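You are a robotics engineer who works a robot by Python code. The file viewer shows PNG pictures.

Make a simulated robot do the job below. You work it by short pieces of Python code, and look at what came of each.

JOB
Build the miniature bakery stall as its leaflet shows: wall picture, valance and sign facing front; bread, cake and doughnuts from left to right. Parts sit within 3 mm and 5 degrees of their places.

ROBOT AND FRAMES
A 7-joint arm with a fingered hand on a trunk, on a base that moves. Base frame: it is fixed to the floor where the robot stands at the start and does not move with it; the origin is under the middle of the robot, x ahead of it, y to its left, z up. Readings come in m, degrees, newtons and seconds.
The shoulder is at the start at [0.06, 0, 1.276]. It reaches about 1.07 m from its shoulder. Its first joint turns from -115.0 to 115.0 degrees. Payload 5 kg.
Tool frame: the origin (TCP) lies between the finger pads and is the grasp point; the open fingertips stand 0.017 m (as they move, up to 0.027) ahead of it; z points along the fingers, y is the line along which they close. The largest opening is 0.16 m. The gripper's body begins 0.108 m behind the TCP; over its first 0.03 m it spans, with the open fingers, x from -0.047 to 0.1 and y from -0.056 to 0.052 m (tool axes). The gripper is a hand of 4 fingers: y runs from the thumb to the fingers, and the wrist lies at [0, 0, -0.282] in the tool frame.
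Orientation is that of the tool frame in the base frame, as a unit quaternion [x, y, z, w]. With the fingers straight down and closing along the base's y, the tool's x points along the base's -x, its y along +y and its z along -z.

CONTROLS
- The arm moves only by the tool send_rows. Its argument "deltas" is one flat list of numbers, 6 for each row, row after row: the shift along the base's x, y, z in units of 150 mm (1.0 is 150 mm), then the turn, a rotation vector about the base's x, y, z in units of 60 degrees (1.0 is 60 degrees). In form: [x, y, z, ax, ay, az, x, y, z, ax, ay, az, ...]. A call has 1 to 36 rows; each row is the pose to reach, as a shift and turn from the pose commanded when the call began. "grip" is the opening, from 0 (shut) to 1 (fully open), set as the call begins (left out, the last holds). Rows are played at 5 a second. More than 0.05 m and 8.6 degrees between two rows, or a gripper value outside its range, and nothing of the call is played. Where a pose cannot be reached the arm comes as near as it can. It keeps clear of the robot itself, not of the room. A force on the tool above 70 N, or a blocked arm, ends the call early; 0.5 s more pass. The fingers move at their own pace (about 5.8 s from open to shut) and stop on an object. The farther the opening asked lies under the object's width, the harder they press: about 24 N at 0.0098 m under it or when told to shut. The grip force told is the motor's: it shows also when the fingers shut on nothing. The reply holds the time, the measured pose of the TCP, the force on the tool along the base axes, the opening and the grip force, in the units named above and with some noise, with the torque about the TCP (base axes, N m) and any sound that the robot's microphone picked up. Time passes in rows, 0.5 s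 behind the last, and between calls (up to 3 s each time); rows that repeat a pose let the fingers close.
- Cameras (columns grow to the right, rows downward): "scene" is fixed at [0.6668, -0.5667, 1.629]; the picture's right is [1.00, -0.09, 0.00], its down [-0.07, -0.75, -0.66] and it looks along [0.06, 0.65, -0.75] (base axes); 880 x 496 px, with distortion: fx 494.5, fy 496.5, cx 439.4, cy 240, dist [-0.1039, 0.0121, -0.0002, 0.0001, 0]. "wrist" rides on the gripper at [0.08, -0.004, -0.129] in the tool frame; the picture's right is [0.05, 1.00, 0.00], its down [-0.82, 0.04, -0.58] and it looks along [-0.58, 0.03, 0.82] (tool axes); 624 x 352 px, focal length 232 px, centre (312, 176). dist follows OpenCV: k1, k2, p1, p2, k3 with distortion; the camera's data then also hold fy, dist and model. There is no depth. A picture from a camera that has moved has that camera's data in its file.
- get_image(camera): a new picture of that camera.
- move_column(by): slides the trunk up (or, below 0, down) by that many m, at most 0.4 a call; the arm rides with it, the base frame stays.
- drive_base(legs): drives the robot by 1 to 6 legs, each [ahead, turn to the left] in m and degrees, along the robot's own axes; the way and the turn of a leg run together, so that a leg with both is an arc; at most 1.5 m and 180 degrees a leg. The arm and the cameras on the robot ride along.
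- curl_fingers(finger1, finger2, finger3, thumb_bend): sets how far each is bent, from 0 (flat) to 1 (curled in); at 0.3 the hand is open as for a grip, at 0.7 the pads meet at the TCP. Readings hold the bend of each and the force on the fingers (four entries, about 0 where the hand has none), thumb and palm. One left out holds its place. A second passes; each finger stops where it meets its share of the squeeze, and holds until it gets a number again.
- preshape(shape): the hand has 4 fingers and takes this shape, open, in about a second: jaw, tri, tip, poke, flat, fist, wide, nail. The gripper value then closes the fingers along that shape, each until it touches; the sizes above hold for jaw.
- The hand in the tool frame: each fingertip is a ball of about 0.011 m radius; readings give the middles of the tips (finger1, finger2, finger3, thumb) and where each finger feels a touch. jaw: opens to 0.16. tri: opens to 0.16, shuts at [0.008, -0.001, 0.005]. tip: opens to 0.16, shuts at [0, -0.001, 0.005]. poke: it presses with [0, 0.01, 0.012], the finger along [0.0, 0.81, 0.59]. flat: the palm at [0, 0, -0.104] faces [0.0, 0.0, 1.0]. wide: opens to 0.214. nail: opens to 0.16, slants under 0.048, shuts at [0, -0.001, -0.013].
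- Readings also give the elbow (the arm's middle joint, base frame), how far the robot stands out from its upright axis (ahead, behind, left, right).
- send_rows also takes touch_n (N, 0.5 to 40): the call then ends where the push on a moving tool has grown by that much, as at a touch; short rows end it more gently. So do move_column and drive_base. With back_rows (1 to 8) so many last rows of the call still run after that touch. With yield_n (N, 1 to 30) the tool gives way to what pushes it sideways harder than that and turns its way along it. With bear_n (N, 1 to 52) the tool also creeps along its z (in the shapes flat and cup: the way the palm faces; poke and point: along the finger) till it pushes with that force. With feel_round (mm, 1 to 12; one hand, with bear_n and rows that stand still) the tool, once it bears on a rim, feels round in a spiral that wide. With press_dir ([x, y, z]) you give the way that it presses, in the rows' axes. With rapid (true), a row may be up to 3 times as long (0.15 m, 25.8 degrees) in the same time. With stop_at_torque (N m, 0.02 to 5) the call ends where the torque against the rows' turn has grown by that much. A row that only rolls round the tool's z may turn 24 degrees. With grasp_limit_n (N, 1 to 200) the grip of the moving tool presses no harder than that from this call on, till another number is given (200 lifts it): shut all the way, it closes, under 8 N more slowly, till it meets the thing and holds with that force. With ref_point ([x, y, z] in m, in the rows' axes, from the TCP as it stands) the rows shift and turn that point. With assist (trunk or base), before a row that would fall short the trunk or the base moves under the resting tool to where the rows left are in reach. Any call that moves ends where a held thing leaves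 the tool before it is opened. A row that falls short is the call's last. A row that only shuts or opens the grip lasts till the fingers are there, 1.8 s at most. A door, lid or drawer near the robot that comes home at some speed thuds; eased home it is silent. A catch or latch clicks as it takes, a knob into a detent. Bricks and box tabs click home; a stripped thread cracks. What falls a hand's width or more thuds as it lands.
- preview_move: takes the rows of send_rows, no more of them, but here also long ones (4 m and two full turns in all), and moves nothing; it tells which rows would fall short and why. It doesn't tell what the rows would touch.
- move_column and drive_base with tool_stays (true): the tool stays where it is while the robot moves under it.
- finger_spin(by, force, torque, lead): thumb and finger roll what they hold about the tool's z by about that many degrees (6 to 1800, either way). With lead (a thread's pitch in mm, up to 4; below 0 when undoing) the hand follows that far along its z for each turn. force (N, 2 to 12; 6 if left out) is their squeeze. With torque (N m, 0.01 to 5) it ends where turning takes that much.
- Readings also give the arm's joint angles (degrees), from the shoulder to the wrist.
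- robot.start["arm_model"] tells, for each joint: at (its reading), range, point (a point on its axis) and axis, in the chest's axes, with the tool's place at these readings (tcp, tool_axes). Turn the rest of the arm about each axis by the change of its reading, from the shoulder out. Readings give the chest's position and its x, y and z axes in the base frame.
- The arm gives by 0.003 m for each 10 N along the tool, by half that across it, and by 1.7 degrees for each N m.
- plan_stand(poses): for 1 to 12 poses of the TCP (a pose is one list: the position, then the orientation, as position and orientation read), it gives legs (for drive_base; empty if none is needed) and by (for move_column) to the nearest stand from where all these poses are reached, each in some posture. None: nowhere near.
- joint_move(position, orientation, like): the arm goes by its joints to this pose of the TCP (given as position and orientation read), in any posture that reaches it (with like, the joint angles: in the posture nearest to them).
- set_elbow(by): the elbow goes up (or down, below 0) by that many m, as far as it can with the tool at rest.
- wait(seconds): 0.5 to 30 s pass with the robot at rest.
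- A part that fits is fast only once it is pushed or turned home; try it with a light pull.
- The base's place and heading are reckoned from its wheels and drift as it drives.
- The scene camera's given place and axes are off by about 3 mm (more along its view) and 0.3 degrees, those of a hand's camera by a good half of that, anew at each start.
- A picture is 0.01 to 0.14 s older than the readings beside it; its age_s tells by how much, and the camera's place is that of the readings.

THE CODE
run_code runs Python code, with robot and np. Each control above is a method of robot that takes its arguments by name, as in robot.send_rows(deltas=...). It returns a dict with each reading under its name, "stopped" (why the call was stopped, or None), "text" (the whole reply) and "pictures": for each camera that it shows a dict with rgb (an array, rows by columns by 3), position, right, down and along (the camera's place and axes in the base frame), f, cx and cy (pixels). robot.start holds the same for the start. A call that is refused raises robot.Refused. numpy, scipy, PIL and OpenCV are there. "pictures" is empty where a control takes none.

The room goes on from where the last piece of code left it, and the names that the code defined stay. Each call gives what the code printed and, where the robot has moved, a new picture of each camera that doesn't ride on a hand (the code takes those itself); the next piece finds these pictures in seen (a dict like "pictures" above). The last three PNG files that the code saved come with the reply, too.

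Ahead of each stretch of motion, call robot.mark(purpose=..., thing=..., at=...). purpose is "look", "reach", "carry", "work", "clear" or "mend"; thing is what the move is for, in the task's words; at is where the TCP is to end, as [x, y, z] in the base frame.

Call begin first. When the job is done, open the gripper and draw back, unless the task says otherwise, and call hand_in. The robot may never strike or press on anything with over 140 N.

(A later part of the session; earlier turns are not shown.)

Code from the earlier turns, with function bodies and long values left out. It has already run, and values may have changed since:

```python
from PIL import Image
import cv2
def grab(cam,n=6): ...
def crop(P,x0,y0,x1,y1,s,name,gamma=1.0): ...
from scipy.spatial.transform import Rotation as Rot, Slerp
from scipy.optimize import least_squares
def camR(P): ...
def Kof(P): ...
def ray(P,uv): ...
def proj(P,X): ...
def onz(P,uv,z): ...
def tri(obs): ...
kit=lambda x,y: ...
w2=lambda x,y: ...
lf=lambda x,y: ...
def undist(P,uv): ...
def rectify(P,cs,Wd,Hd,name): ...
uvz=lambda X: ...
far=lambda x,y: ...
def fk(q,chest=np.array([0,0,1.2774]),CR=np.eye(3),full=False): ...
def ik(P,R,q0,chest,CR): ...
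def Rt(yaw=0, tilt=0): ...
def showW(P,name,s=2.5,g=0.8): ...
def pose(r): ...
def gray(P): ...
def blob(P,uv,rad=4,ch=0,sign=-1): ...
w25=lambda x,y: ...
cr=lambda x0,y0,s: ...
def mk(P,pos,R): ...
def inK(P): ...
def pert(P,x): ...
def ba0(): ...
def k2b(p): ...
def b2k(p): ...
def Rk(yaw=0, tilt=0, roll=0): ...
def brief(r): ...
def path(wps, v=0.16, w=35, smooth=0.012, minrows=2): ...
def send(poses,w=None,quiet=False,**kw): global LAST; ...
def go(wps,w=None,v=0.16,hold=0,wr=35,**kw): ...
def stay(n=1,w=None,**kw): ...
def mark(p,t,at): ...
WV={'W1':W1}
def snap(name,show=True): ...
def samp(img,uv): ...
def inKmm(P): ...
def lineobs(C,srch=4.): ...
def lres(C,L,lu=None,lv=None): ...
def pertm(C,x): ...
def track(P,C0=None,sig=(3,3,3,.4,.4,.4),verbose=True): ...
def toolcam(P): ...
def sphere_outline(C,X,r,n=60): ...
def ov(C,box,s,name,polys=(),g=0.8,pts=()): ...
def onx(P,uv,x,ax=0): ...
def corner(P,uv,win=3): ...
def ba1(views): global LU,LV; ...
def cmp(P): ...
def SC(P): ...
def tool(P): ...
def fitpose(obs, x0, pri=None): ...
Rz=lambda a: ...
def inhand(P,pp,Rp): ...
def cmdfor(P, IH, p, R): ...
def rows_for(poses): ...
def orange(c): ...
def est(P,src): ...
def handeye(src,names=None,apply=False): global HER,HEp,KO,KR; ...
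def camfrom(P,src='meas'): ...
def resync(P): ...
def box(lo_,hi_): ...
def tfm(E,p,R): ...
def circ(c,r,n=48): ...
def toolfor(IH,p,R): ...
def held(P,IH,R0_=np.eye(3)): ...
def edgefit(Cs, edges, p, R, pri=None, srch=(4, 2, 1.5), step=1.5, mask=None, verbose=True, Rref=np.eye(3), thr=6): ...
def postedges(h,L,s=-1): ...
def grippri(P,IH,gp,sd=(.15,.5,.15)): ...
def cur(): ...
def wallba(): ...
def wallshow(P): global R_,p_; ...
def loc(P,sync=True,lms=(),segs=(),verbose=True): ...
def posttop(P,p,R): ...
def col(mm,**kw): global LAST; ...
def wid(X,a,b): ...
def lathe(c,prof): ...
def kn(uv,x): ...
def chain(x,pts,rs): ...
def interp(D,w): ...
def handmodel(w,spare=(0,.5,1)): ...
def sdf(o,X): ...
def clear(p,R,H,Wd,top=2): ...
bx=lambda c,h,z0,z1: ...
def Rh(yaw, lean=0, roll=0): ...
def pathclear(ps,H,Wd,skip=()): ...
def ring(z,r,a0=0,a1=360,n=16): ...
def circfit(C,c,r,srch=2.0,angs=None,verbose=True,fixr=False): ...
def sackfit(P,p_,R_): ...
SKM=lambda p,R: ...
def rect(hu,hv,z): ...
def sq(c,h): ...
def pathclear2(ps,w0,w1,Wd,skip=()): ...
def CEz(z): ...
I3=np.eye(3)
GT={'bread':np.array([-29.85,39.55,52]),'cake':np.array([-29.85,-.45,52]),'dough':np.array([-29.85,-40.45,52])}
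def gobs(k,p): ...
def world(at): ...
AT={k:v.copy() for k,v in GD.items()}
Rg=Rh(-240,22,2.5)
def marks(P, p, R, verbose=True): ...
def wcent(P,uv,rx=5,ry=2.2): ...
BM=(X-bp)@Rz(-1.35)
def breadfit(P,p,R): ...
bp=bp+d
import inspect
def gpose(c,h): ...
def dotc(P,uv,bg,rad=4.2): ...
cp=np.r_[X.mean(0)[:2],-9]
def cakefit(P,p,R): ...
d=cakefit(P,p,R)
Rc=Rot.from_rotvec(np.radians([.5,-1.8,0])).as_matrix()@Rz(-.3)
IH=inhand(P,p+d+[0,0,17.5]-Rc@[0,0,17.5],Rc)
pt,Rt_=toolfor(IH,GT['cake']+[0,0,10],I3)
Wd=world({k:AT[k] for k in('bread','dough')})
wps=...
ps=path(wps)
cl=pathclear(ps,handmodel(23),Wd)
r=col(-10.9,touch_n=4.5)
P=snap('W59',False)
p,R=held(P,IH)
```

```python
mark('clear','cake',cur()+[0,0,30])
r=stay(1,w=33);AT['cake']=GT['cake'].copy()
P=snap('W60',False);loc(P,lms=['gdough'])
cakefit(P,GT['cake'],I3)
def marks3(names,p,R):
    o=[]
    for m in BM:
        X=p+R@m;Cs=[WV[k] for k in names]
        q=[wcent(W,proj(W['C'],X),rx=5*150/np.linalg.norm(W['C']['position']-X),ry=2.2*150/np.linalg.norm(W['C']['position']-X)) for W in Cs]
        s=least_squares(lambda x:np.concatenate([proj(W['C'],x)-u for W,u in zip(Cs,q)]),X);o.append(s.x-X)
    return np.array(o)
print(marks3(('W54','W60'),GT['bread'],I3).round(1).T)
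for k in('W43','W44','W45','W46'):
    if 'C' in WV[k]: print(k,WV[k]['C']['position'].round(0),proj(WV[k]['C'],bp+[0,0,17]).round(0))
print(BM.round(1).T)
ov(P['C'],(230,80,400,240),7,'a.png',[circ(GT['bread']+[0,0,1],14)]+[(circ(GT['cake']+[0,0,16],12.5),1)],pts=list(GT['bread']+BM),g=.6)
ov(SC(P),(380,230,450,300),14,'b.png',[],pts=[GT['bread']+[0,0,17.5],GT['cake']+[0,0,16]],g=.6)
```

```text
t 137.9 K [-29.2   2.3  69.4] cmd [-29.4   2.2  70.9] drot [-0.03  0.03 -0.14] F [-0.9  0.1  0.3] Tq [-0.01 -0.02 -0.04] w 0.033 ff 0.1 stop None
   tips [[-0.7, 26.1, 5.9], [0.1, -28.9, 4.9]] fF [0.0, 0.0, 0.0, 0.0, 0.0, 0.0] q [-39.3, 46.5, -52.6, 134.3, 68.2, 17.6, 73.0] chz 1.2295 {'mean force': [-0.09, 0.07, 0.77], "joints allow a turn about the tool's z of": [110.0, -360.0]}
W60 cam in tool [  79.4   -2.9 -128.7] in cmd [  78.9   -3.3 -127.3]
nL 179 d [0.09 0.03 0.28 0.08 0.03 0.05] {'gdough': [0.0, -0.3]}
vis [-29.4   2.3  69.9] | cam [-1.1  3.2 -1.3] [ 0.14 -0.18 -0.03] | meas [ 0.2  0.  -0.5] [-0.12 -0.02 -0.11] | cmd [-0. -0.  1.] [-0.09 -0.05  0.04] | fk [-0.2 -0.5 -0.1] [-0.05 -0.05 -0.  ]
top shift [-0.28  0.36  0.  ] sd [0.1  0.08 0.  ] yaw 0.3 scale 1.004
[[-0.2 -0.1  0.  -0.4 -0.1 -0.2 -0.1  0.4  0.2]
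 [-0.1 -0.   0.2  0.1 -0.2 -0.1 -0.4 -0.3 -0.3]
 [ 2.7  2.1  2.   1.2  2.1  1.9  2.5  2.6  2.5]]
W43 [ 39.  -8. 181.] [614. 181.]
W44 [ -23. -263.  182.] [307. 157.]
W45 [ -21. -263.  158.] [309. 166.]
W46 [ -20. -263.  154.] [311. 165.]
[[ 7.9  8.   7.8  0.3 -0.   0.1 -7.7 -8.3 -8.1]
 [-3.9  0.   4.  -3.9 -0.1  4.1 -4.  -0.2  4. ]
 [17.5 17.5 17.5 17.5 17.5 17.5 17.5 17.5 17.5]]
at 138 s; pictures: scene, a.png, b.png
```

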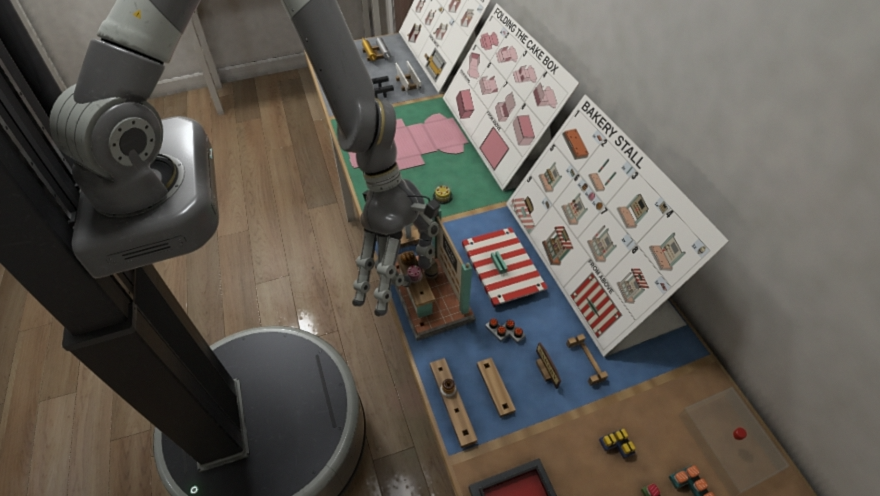

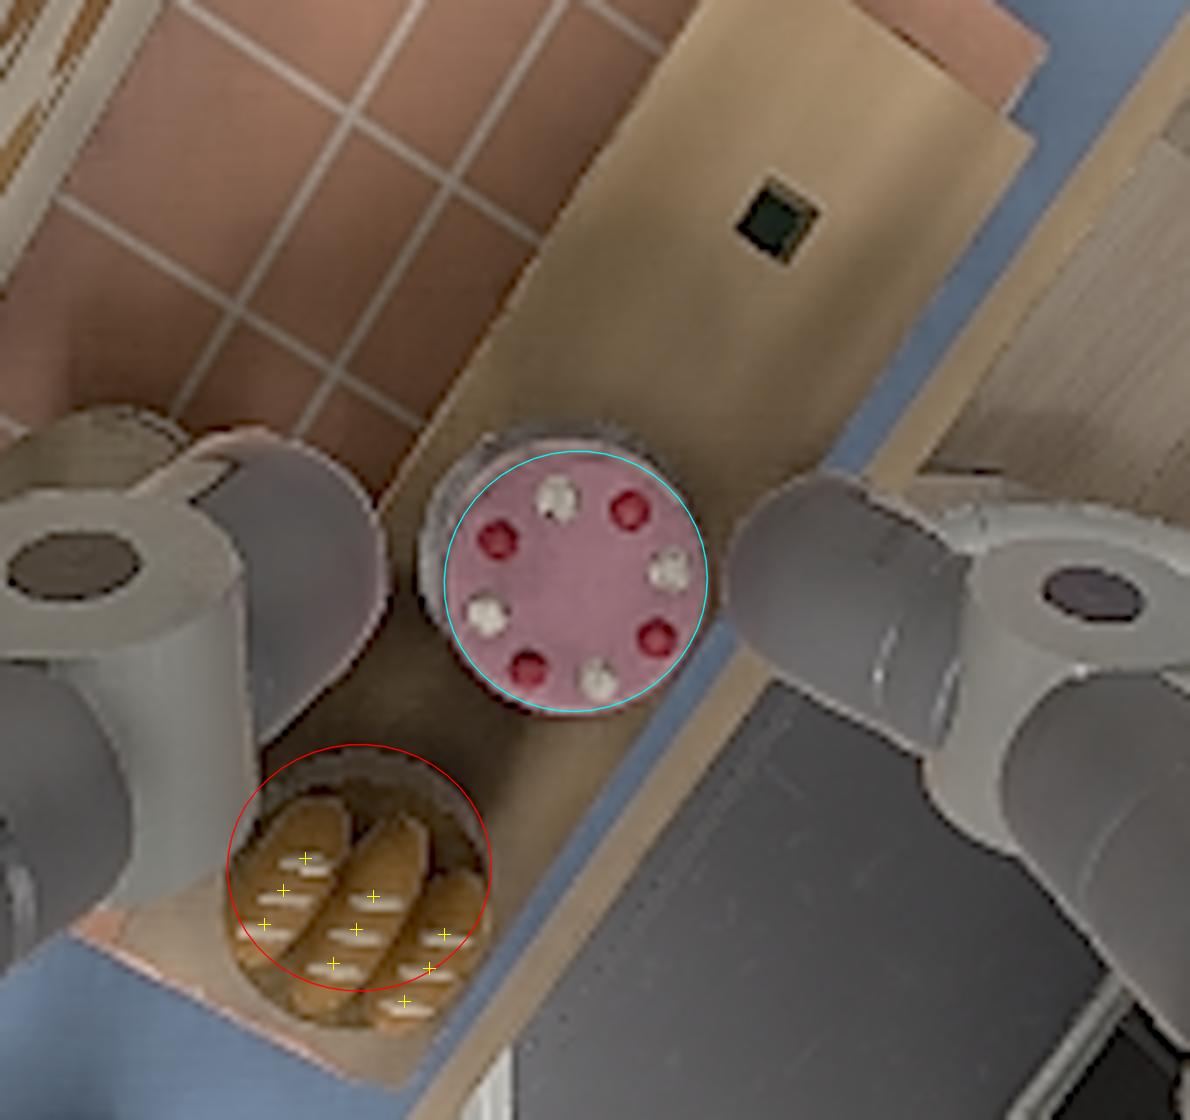

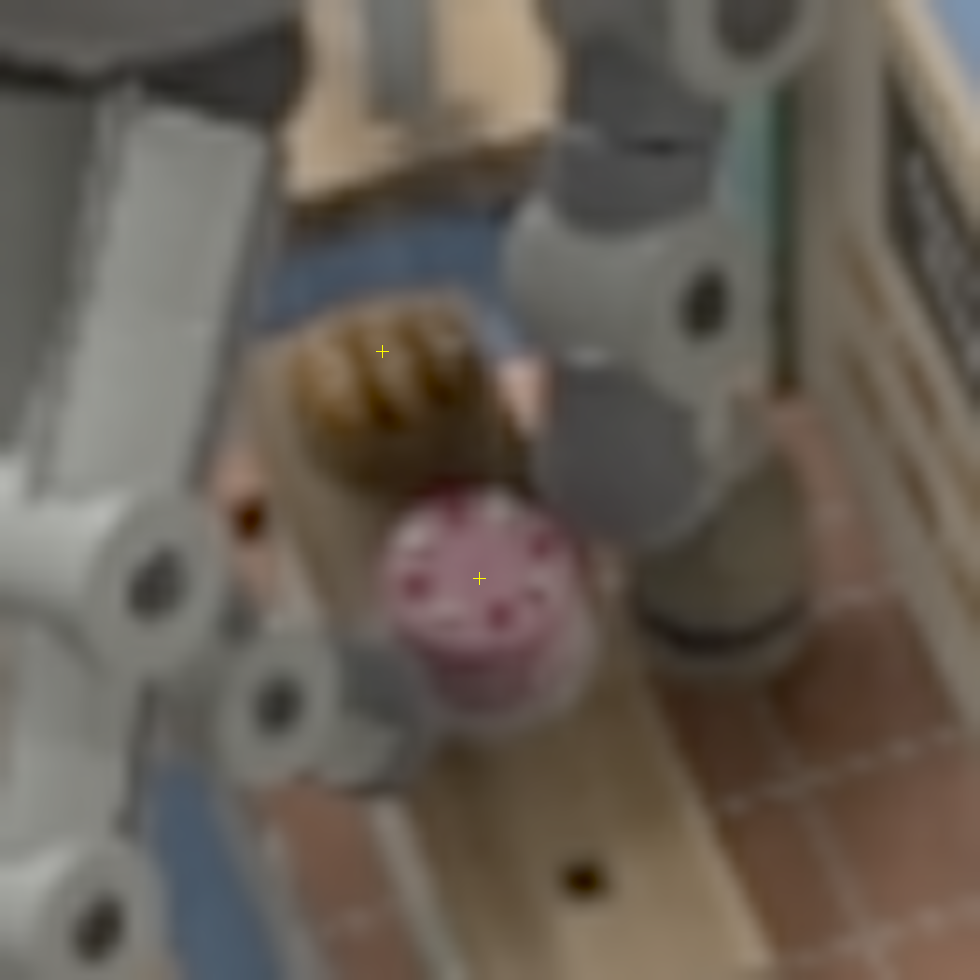

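```python
X0=np.array([-42.9,-244.4,8.5]);tiles=[]
for k,W in WV.items():
    if 'C' not in W or int(k[1:])>46: continue
    C=W['C'];d=X0-C['position'];uv=proj(C,X0)
    if d@C['along']>30 and 15<uv[0]<609 and 15<uv[1]<337:
        print(k,C['position'].round(0),uv.round(0),round(np.linalg.norm(d)),round(np.degrees(np.arccos(-d[2]/np.linalg.norm(d)))))
        s=max(4,int(np.linalg.norm(d)/28));h=160/s
        ov(C,(uv[0]-h,uv[1]-h,uv[0]+h,uv[1]+h),s,'t.png',[circ(X0-[0,0,17.5],13)],pts=[X0],g=.7)
        im=Image.open('t.png').crop((0,0,320,320));a=np.array(im);cv2.putText(a,k,(3,15),0,.5,(255,255,255));tiles.append(a)
while len(tiles)%5: tiles.append(0*tiles[0])
Image.fromarray(np.vstack([np.hstack(tiles[i:i+5]) for i in range(0,len(tiles),5)])).save('t.png')
```

```text
W6 [131. -66. 232.] [435. 187.] 335 48
W7 [124. -61. 226.] [445. 186.] 330 49
W8 [123. -63. 214.] [452. 193.] 320 50
W9 [125. -64. 214.] [452. 194.] 320 50
W10 [124. -65. 215.] [451. 193.] 321 50
W11 [123. -64. 213.] [452. 194.] 319 50
W13 [124.  78. 233.] [561. 192.] 427 58
W14 [126.  79. 216.] [559. 200.] 420 60
W15 [126.  79. 216.] [559. 200.] 420 60
W19 [ 32.  82. 378.] [255. 202.] 499 42
W20 [ 25.  81. 364.] [252. 209.] 486 43
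W21 [ 27.  79. 363.] [251. 208.] 485 43
W22 [ 26.  80. 364.] [252. 208.] 486 43
W23 [ 27.  80. 359.] [252. 210.] 483 43
W24 [ 26.  79. 324.] [250. 222.] 457 46
W25 [ 26.  80. 226.] [242. 270.] 397 57
W26 [ 27.  79. 226.] [241. 270.] 396 57
W27 [ -25. -279.  217.] [261. 162.] 212 11
W28 [ -23. -279.  187.] [256. 169.] 183 13
W29 [ -23. -279.  187.] [256. 169.] 183 13
W30 [ -24. -279.  191.] [257. 167.] 187 12
W31 [ -24. -279.  191.] [257. 167.] 187 12
W32 [ 35.  36. 214.] [596. 158.] 356 55
W35 [ 103. -225.  203.] [322. 216.] 244 37
W36 [ 101. -224.  178.] [326. 231.] 223 40
W37 [ 101. -225.  179.] [325. 230.] 223 40
W38 [ 32.   4. 205.] [565. 161.] 326 53
W39 [ 34.   1. 199.] [568. 164.] 320 53
W40 [ 36.  -0. 197.] [574. 164.] 318 54
W41 [ 39.  -8. 194.] [599. 173.] 311 53
W44 [ -23. -263.  182.] [307. 157.] 176 9
W45 [ -21. -263.  158.] [310. 165.] 152 11
W46 [ -20. -263.  154.] [311. 164.] 148 11
at 138 s; pictures: none, as the robot has not moved
```

View /tmp/t.png

```text
The path /tmp/t.png does not exist. Please provide a valid path.
```

```python
import os;print(os.getcwd())
Image.fromarray(np.vstack([np.hstack(tiles[i:i+5]) for i in range(20,len(tiles),5)])).save('a.png')
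```

```text
/workdir/runs/start0
at 138 s; pictures: a.png
```

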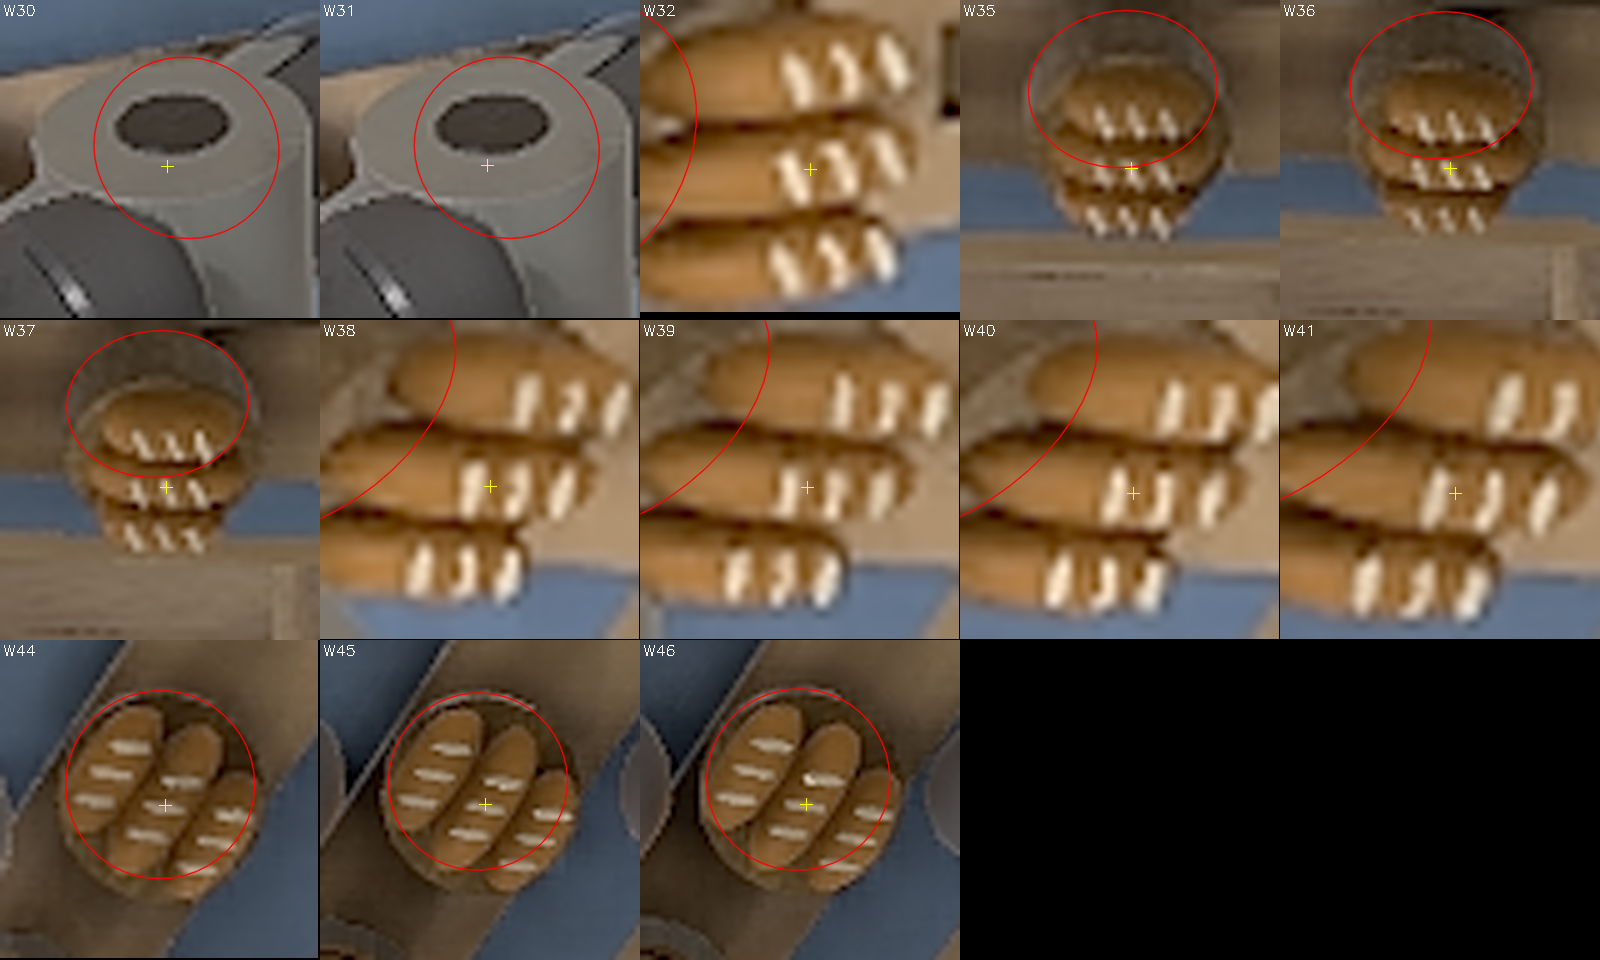

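```python
Wd=world(AT)
dp0=np.array([-42.0,-204.7,-9.]);pg=gpose(dp0,13.7)
c0=cur()
wps=[(c0+[-1,-.5,22],Rg,.08),(c0+[-12,-35,30],None),((-50,-140,80),None),(pg+[0,3,45],None),(pg+[0,0,22],None,.09),(pg,None,.04)]
ps=path(wps);cl=pathclear(ps,handmodel(36),Wd);print(cl)
assert cl[0][0]>1
mark('reach','doughnuts',pg)
go(wps,w=36.2)
P=snap('W61',False);loc(P)
cd,rd=circfit(P['C'],dp0+[0,0,16.5],3.4,srch=1.2)
ov(P['C'],(270,125,350,205),12,'a.png',[circ(cd,rd),(circ(np.r_[cd[:2],-7],14),1)],g=.6)
print(gpose(np.r_[cd[:2],-9],13.7)-cur(), Rg.T@(gpose(np.r_[cd[:2],-9],13.7)-cur()))
```

```text
[(2.5, 'f2', 'cake', 0), (4.4, 'thumb', 'BL', 0), (4.5, 'thumb', 'wall', 0), (6.3, 'thumb', 'cake', 2)]
t 141.3 K [ -42.3 -205.6    8.9] cmd [ -43.6 -203.5    9.4] drot [-0.26 -0.28  0.15] F [0.3 0.6 0.5] Tq [ 0.04  0.01 -0.03] w 0.0367 ff 0.1 stop None
   tips [[-0.5, 28.1, 6.5], [0.1, -31.2, 3.4]] fF [0.1, 0.0, 0.0, 0.1, 0.1, 0.0] q [1.9, 53.7, -40.0, 121.3, 104.7, 20.1, 12.6] chz 1.2289 {"joints allow a turn about the tool's z of": [220.0, -190.0]}
W61 cam in tool [  78.2   -2.7 -130. ] in cmd [  79.5   -2.6 -129.1]
nL 36 d [ 0.    0.84  0.2   0.02  0.01 -0.  ] {}
vis [ -42.6 -204.6    9.8] | cam [-2.2  3.5 -0.8] [ 0.19 -0.07 -0.  ] | meas [ 0.3 -1.  -0.8] [-0.03 -0.04 -0.01] | cmd [-1.   1.1 -0.4] [ 0.23  0.25 -0.16] | fk [-0.3 -0.7  0.4] [-0.    0.02  0.02]
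circ [ -41.96 -203.53    7.5 ] r 3.96 med res 0.18
[-0.9479  2.2596 -0.3953] [-2.3967 -0.3258 -0.557 ]
at 141 s; pictures: scene, a.png
```

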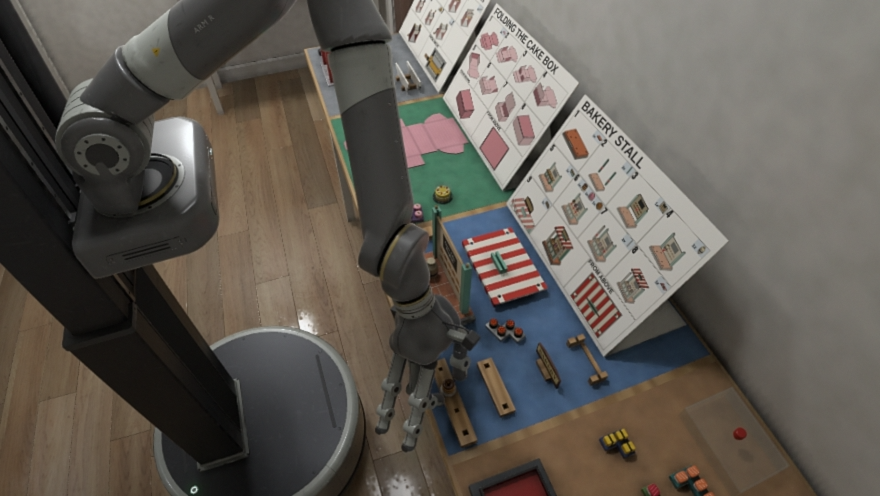

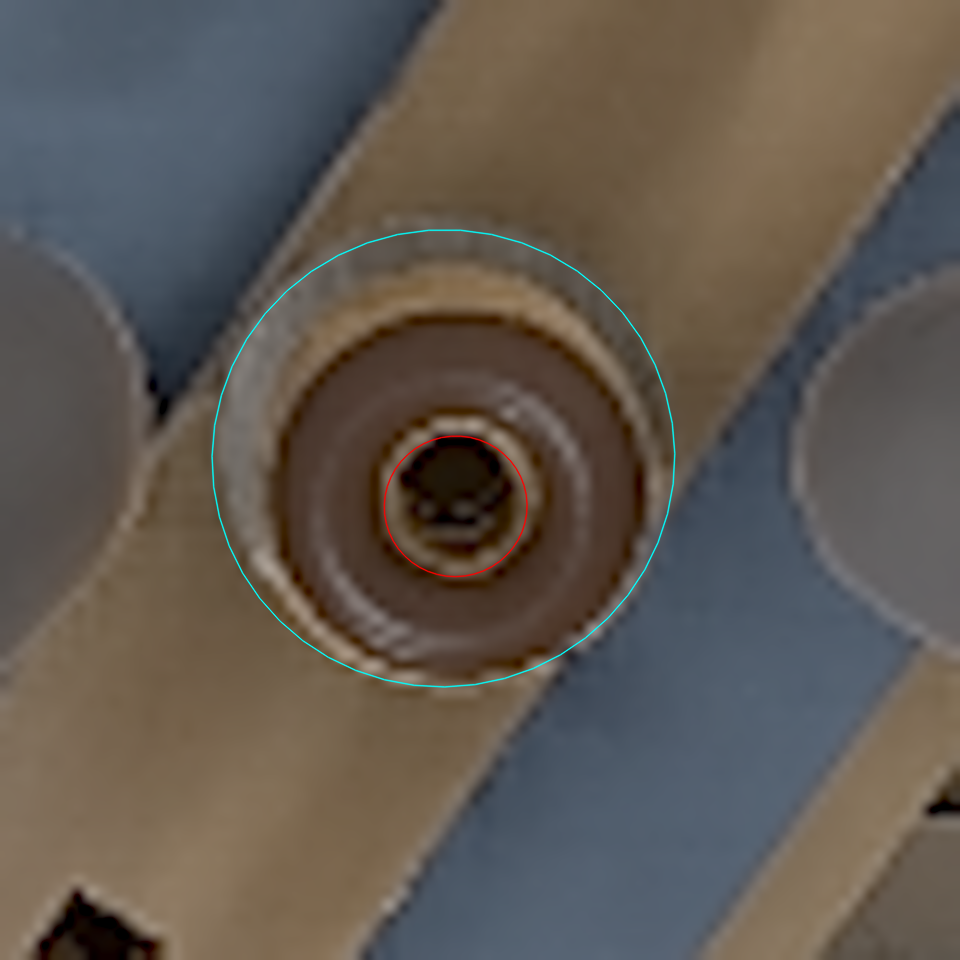

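```python
def ringfit(C,c,r,sgn,srch=1.3):
    c=np.array(c,float);A=np.radians(np.arange(0,360,5));D=np.c_[np.cos(A),np.sin(A),0*A]
    for sr in(srch,.9,.6):
        o=np.arange(-sr-.4,sr+.41,.05);cl=samp(C['fl'],proj(C,(c+(r+o)[None,:,None]*D[:,None,:]).reshape(-1,3)).reshape(len(A),-1,2))
        g=sgn*((cl[:,16:]-cl[:,:-16])@[.3,.59,.11]);j=g.argmax(1);Q=c+(r+o[8:-8][j])[:,None]*D;w=np.clip(g.max(1)/np.median(g.max(1)),0,1)
        s=least_squares(lambda x:w*(np.hypot(Q[:,0]-x[0],Q[:,1]-x[1])-x[2])/.2,[c[0],c[1],r],loss='cauchy');c[:2]=s.x[:2];r=s.x[2]
    return c,r
def doughfit(P,p,R):
    c0=p+R@[0,0,18.];a,ra=ringfit(P['C'],c0,4.7,-1);b,rb=ringfit(P['C'],c0,10.4,1);d=(a+b)/2-c0
    print('inner',(a-c0).round(2),round(ra,2),'outer',(b-c0).round(2),round(rb,2));return d
dp=dp0+doughfit(P,dp0,I3);dp=dp+doughfit(P,dp,I3);print(dp,Rg.T@(gpose(dp,14.1)-cur()))
r=stay(3,w=0,grasp_limit_n=8);print(r.get('touch'))
P=snap('W62',False);loc(P)
d=doughfit(P,dp,I3)
ov(P['C'],(270,125,350,205),12,'a.png',[circ(dp+[0,0,18],10.4),(circ(dp+[0,0,1],14),1)],g=.6)
```

```text
inner [0.35 0.41 0.  ] 4.34 outer [0.41 0.4  0.  ] 10.33
inner [-0.02  0.01  0.  ] 4.35 outer [ 0.03 -0.01  0.  ] 10.34
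[ -41.6131 -204.2968   -9.    ] [-1.4676 -0.2282 -0.6088]
t 143.4 K [ -42.3 -205.6    9.1] cmd [ -42.6 -204.6    9.8] drot [-0.03 -0.04 -0.01] F [0.1 0.4 0.4] Tq [ 0.02 -0.01 -0.  ] w 0.0191 ff 8.3 stop None
   tips [[0.4, 17.7, 5.1], [0.9, -21.4, 4.2]] fF [0.0, 6.2, 0.1, 0.0, 6.7, 0.0] q [1.8, 53.7, -40.1, 121.3, 104.8, 20.1, 12.6] chz 1.2289 {'mean force': [0.33, 0.2, 0.09], 'touch': [None, [-0.0018, 0.0098, 0.0052], None, [-0.0012, -0.0123, 0.0039]], "joints allow a turn about the tool's z of": [220.0, -190.0]}
[None, [-0.0018, 0.0098, 0.0052], None, [-0.0012, -0.0123, 0.0039]]
W62 cam in tool [  78.1   -2.8 -130. ] in cmd [  78.7   -2.6 -129.1]
nL 48 d [-0.35  0.9   0.18  0.02  0.01  0.03] {}
vis [ -42.8 -204.7   10.1] | cam [-2.   3.6 -1. ] [ 0.22 -0.07 -0.02] | meas [ 0.5 -0.9 -1. ] [ 0.01 -0.01 -0.03] | cmd [ 0.2  0.1 -0.4] [ 0.04  0.02 -0.02] | fk [ 0.2 -1.   0.6] [-0.05 -0.01 -0.04]
inner [-1.18 -0.14  0.  ] 4.34 outer [-1.2  -0.17  0.  ] 10.35
at 143 s; pictures: scene, a.png
```

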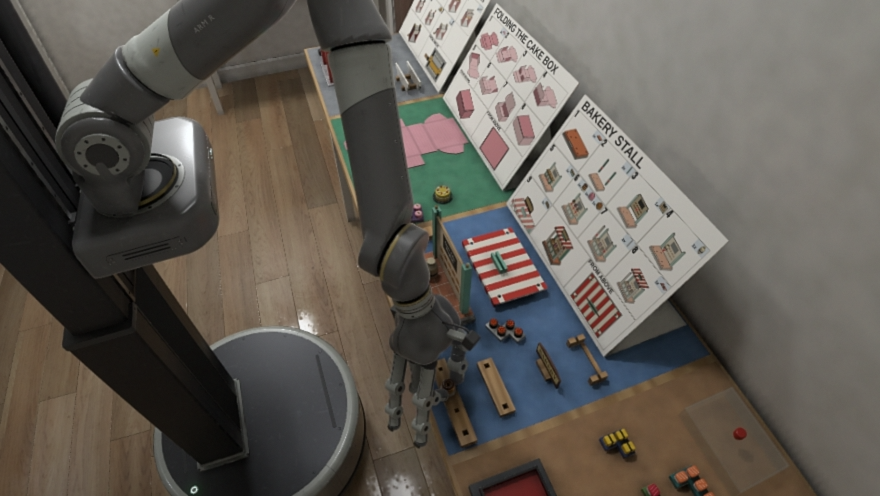

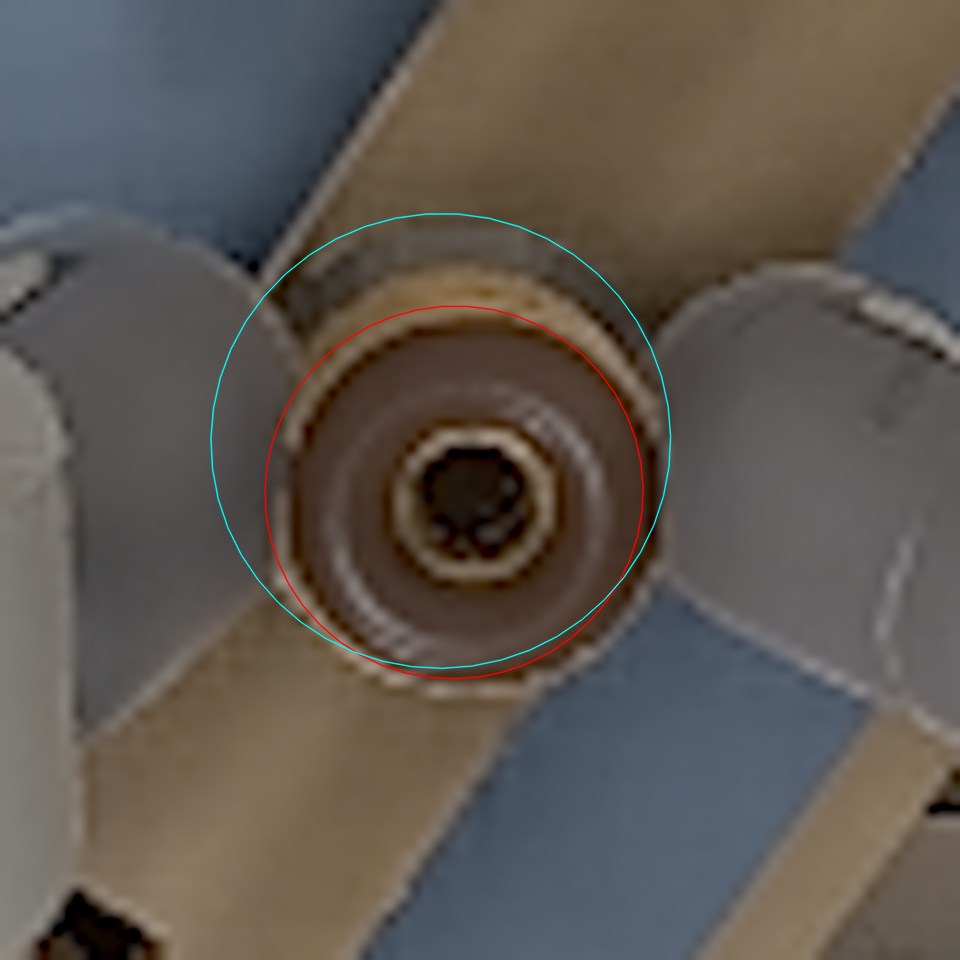

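```python
Rc=Rot.from_rotvec(np.radians([.2,-1.4,0])).as_matrix()@Rz(-1)
IH=inhand(P,dp+d+[0,0,18]-Rc@[0,0,18],Rc)
pt,Rt_=toolfor(IH,GT['dough'],I3)
mark('carry','doughnuts',pt)
col(11)
P=snap('W63',False);loc(P)
p,R=held(P,IH);d2=doughfit(P,p,R)
assert np.linalg.norm(d2)<.8
IH=inhand(P,p+d2,R)
pt,Rt_=toolfor(IH,GT['dough']+[0,0,10],I3)
Wd=world({k:AT[k] for k in('bread','cake')})
wps=[(cur()+[-2,3,35],None),((pt[0]-14,-140,pt[2]+8),Rt_),((pt[0]-7,-70,pt[2]+13),Rt_),(pt+[0,0,8],Rt_,.08),(pt,Rt_,.04)]
ps=path(wps);cl=pathclear(ps,handmodel(21),Wd);print(pt,cl)
assert cl[0][0]>3
go(wps)
P=snap('W64',False);loc(P,lms=['FR'])
p,R=held(P,IH);doughfit(P,p,R)
ov(P['C'],(210,80,400,260),6,'a.png',[(circ(GT['cake']+[0,0,16],12.5),1)])
```

```text
t 144.3 K [ -43.  -205.3   22. ] cmd [ -42.8 -204.7   21.1] drot [ 0.01 -0.01 -0.03] F [-0.7 -0.   0.2] Tq [ 0.   -0.    0.02] w 0.019 ff 8.3 stop None
   tips [[0.4, 17.7, 5.1], [0.9, -21.4, 4.2]] fF [0.1, 6.4, 0.1, 0.0, 6.6, 0.0] q [2.2, 53.3, -39.6, 121.4, 104.7, 19.6, 12.6] chz 1.2387 {'touch': [None, [-0.0021, 0.0099, 0.0046], None, [-0.0014, -0.0122, 0.0044]]}
W63 cam in tool [  79.1   -4.5 -128.9] in cmd [  79.8   -3.9 -129.5]
nL 45 d [ 0.    0.11  0.   -0.   -0.03  0.02] {}
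vis [ -42.8 -204.6   21.4] | cam [-0.4  3.6 -0.1] [ 0.23 -0.16  0.03] | meas [-0.2 -0.7  0.6] [-0.02 -0.02 -0.02] | cmd [-0.  -0.  -0.3] [-0.03 -0.    0.01] | fk [ 0.1  0.5 -0.6] [ 0.03  0.07 -0.03]
held at [ -42.37 -204.34    2.29] [ 0.24 -1.39 -1.01]
inner [-0.04 -0.    0.  ] 4.32 outer [-0.05 -0.04  0.  ] 10.39
[-29.8075 -40.6373  81.1309] [(10.0, 'thumb', 'wall', 10), (11.0, 'thumb', 'cake', 10), (12.1, 'thumb', 'counter', 10), (16.2, 'thumb', 'BR', 5)]
t 146.9 K [-30.4 -41.5  80. ] cmd [-29.8 -40.6  81.1] drot [ 0.22  0.1  -0.52] F [-0.1 -0.4 -0.3] Tq [-0.    0.02  0.04] w 0.019 ff 7.9 stop None
   tips [[0.4, 17.7, 5.1], [0.9, -21.4, 4.2]] fF [0.0, 6.5, 0.0, 0.1, 6.5, 0.0] q [-27.4, 42.6, -47.2, 133.3, 72.7, 13.0, 62.3] chz 1.2388 {'touch': [None, [-0.0023, 0.01, 0.0052], None, [-0.0007, -0.012, 0.0044]], "joints allow a turn about the tool's z of": [120.0, -360.0]}
W64 cam in tool [  79.1   -4.7 -130.1] in cmd [  79.7   -3.5 -128.5]
nL 167 d [-0.15  0.39  0.56  0.06  0.02  0.08] {'FR': [0.2, 0.1]}
vis [-29.9 -40.9  81. ] | cam [-0.9  4.3 -0.5] [ 0.27 -0.12  0.04] | meas [-0.6 -0.7 -1. ] [-0.08 -0.02 -0.16] | cmd [0.1 0.2 0.1] [-0.3  -0.12  0.36] | fk [ 1.  -0.4 -0.1] [-0.04 -0.01  0.  ]
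held at [-29.98 -40.57  61.89] [ 0.3   0.12 -0.36]
inner [-0.    0.02  0.  ] 4.33 outer [-0.05 -0.04  0.  ] 10.42
at 147 s; pictures: scene, a.png
```

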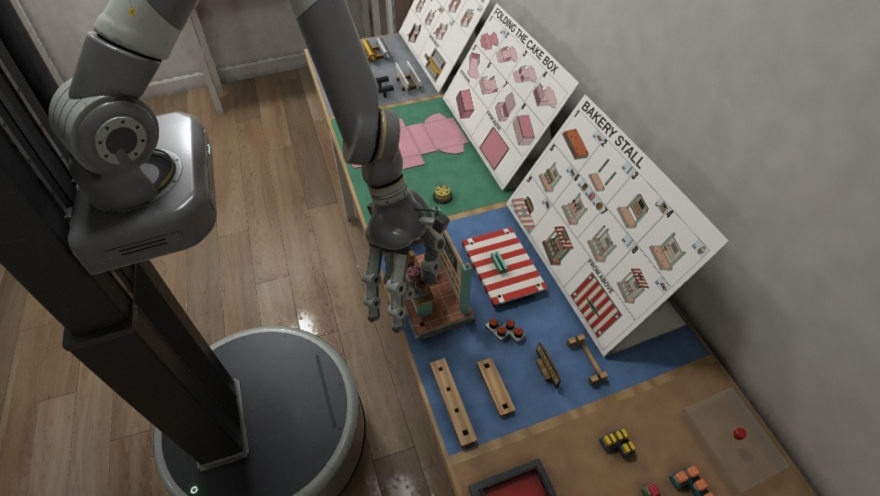

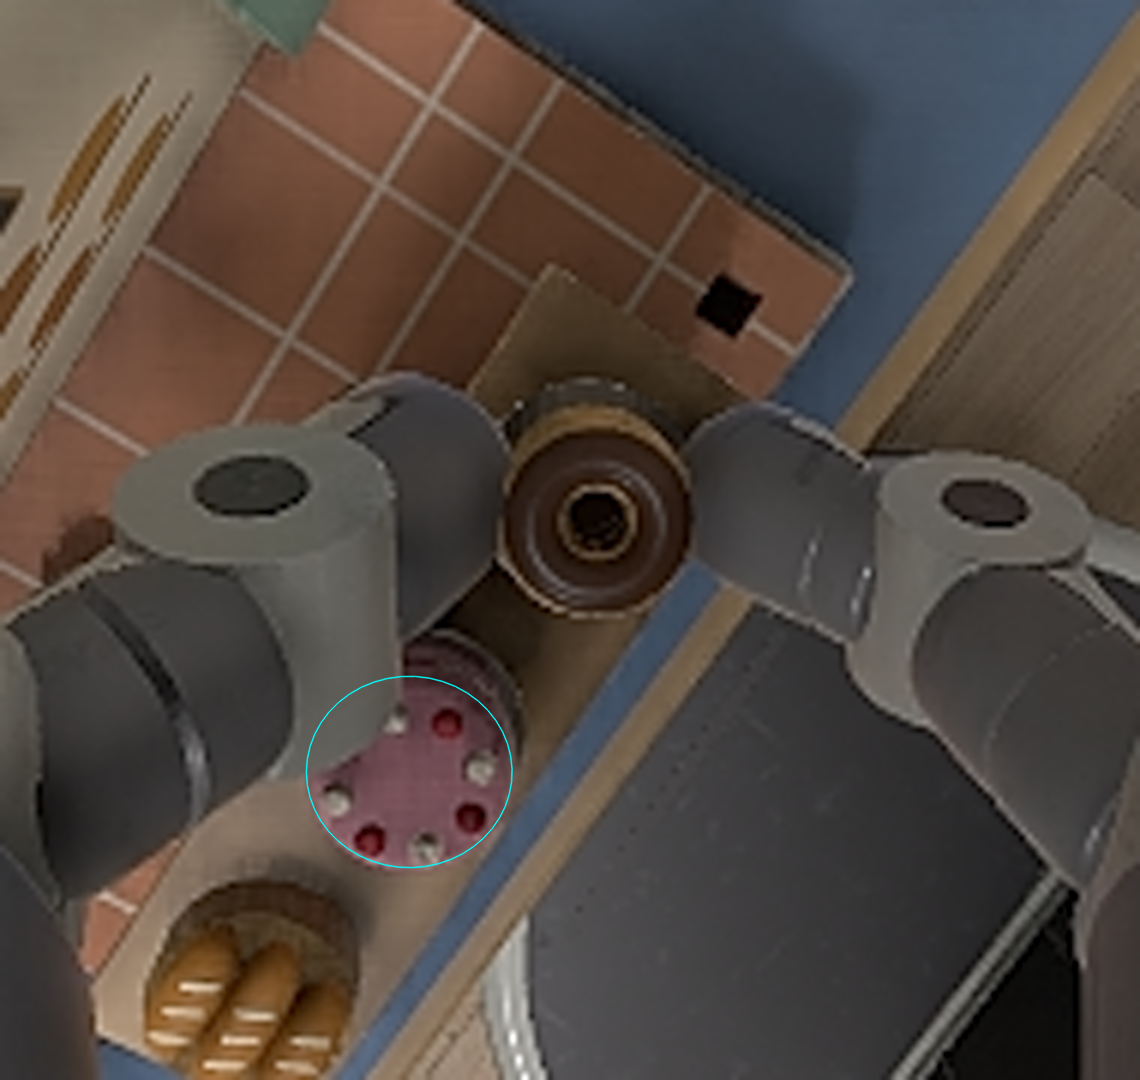

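```python
r=col(-10.0,touch_n=4.5);print(r.get('touch'))
P=snap('W65',False);loc(P,lms=['FR'])
p,R=held(P,IH);d=doughfit(P,p,R)
if p[2]<53.5 and np.linalg.norm(d)<.6:
    mark('clear','doughnuts',cur()+[0,0,30])
    stay(1,w=31);AT['dough']=GT['dough'].copy()
    P=snap('W66',False);loc(P,lms=['FR']);doughfit(P,GT['dough'],I3)
ov(P['C'],(210,80,400,260),6,'a.png',[(circ(GT['cake']+[0,0,16],12.5),1),circ(GT['dough']+[0,0,18],10.4)])
ov(SC(P),(380,230,470,340),9,'b.png',[],g=.6)
```

```text
t 148.2 K [-29.5 -40.6  71.2] cmd [-29.9 -40.8  71. ] drot [-0.08  0.01 -0.01] F [-0.5  1.   0. ] Tq [0.   0.01 0.01] w 0.019 ff 8.5 stop None
   tips [[0.4, 17.7, 5.1], [0.9, -21.4, 4.2]] fF [0.1, 6.5, 0.0, 0.0, 6.8, 0.0] q [-27.2, 42.4, -46.9, 133.3, 72.5, 12.8, 62.4] chz 1.229 {'touch': [None, [-0.0022, 0.0106, 0.0053], None, [-0.0008, -0.0128, 0.004]]}
[None, [-0.0022, 0.0106, 0.0053], None, [-0.0008, -0.0128, 0.004]]
W65 cam in tool [  79.9   -3.6 -129.7] in cmd [  79.8   -4.2 -130. ]
nL 167 d [-0.55 -0.61  0.56 -0.01 -0.03  0.01] {'FR': [0.3, 0.3]}
vis [-30.1 -41.   71.6] | cam [-0.3  4.2  0.1] [ 0.32 -0.06 -0.02] | meas [ 0.6  0.4 -0.4] [-0.04  0.04 -0.1 ] | cmd [ 0.2  0.2 -0.6] [ 0.03  0.03 -0.09] | fk [ 0.3  0.9 -0.7] [0.07 0.02 0.09]
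held at [-30.18 -40.73  52.52] [ 0.26  0.09 -0.27]
inner [0.01 0.   0.  ] 4.34 outer [-0.02 -0.07  0.  ] 10.41
t 149.7 K [-29.4 -41.   71.1] cmd [-30.1 -41.   71.6] drot [-0.07  0.19 -0.13] F [ 0.1 -0.4  0.4] Tq [-0.02  0.01  0.  ] w 0.0315 ff 0.1 stop None
   tips [[0.0, 25.0, 5.2], [0.6, -27.5, 3.7]] fF [0.0, 0.1, 0.1, 0.0, 0.0, 0.0] q [-27.2, 42.5, -46.9, 133.3, 72.5, 12.7, 62.5] chz 1.2291 {'mean force': [-0.09, 0.17, 0.21], "joints allow a turn about the tool's z of": [120.0, -360.0]}
W66 cam in tool [  79.5   -3.3 -129.9] in cmd [  79.8   -4.5 -129.3]
nL 160 d [-0.29 -0.39  0.61  0.01 -0.05  0.02] {'FR': [0.2, 0.3]}
vis [-29.9 -41.3  71.5] | cam [-0.4  4.2  0.1] [ 0.33 -0.12 -0.02] | meas [ 0.6  0.3 -0.4] [-0.01  0.11 -0.1 ] | cmd [-0.2  0.3  0.1] [ 0.05 -0.08  0.03] | fk [-0.2  0.5 -0.8] [-0.01 -0.    0.06]
inner [-0.55  0.04  0.  ] 4.33 outer [-0.54  0.    0.  ] 10.35
at 150 s; pictures: scene, a.png, b.png
```

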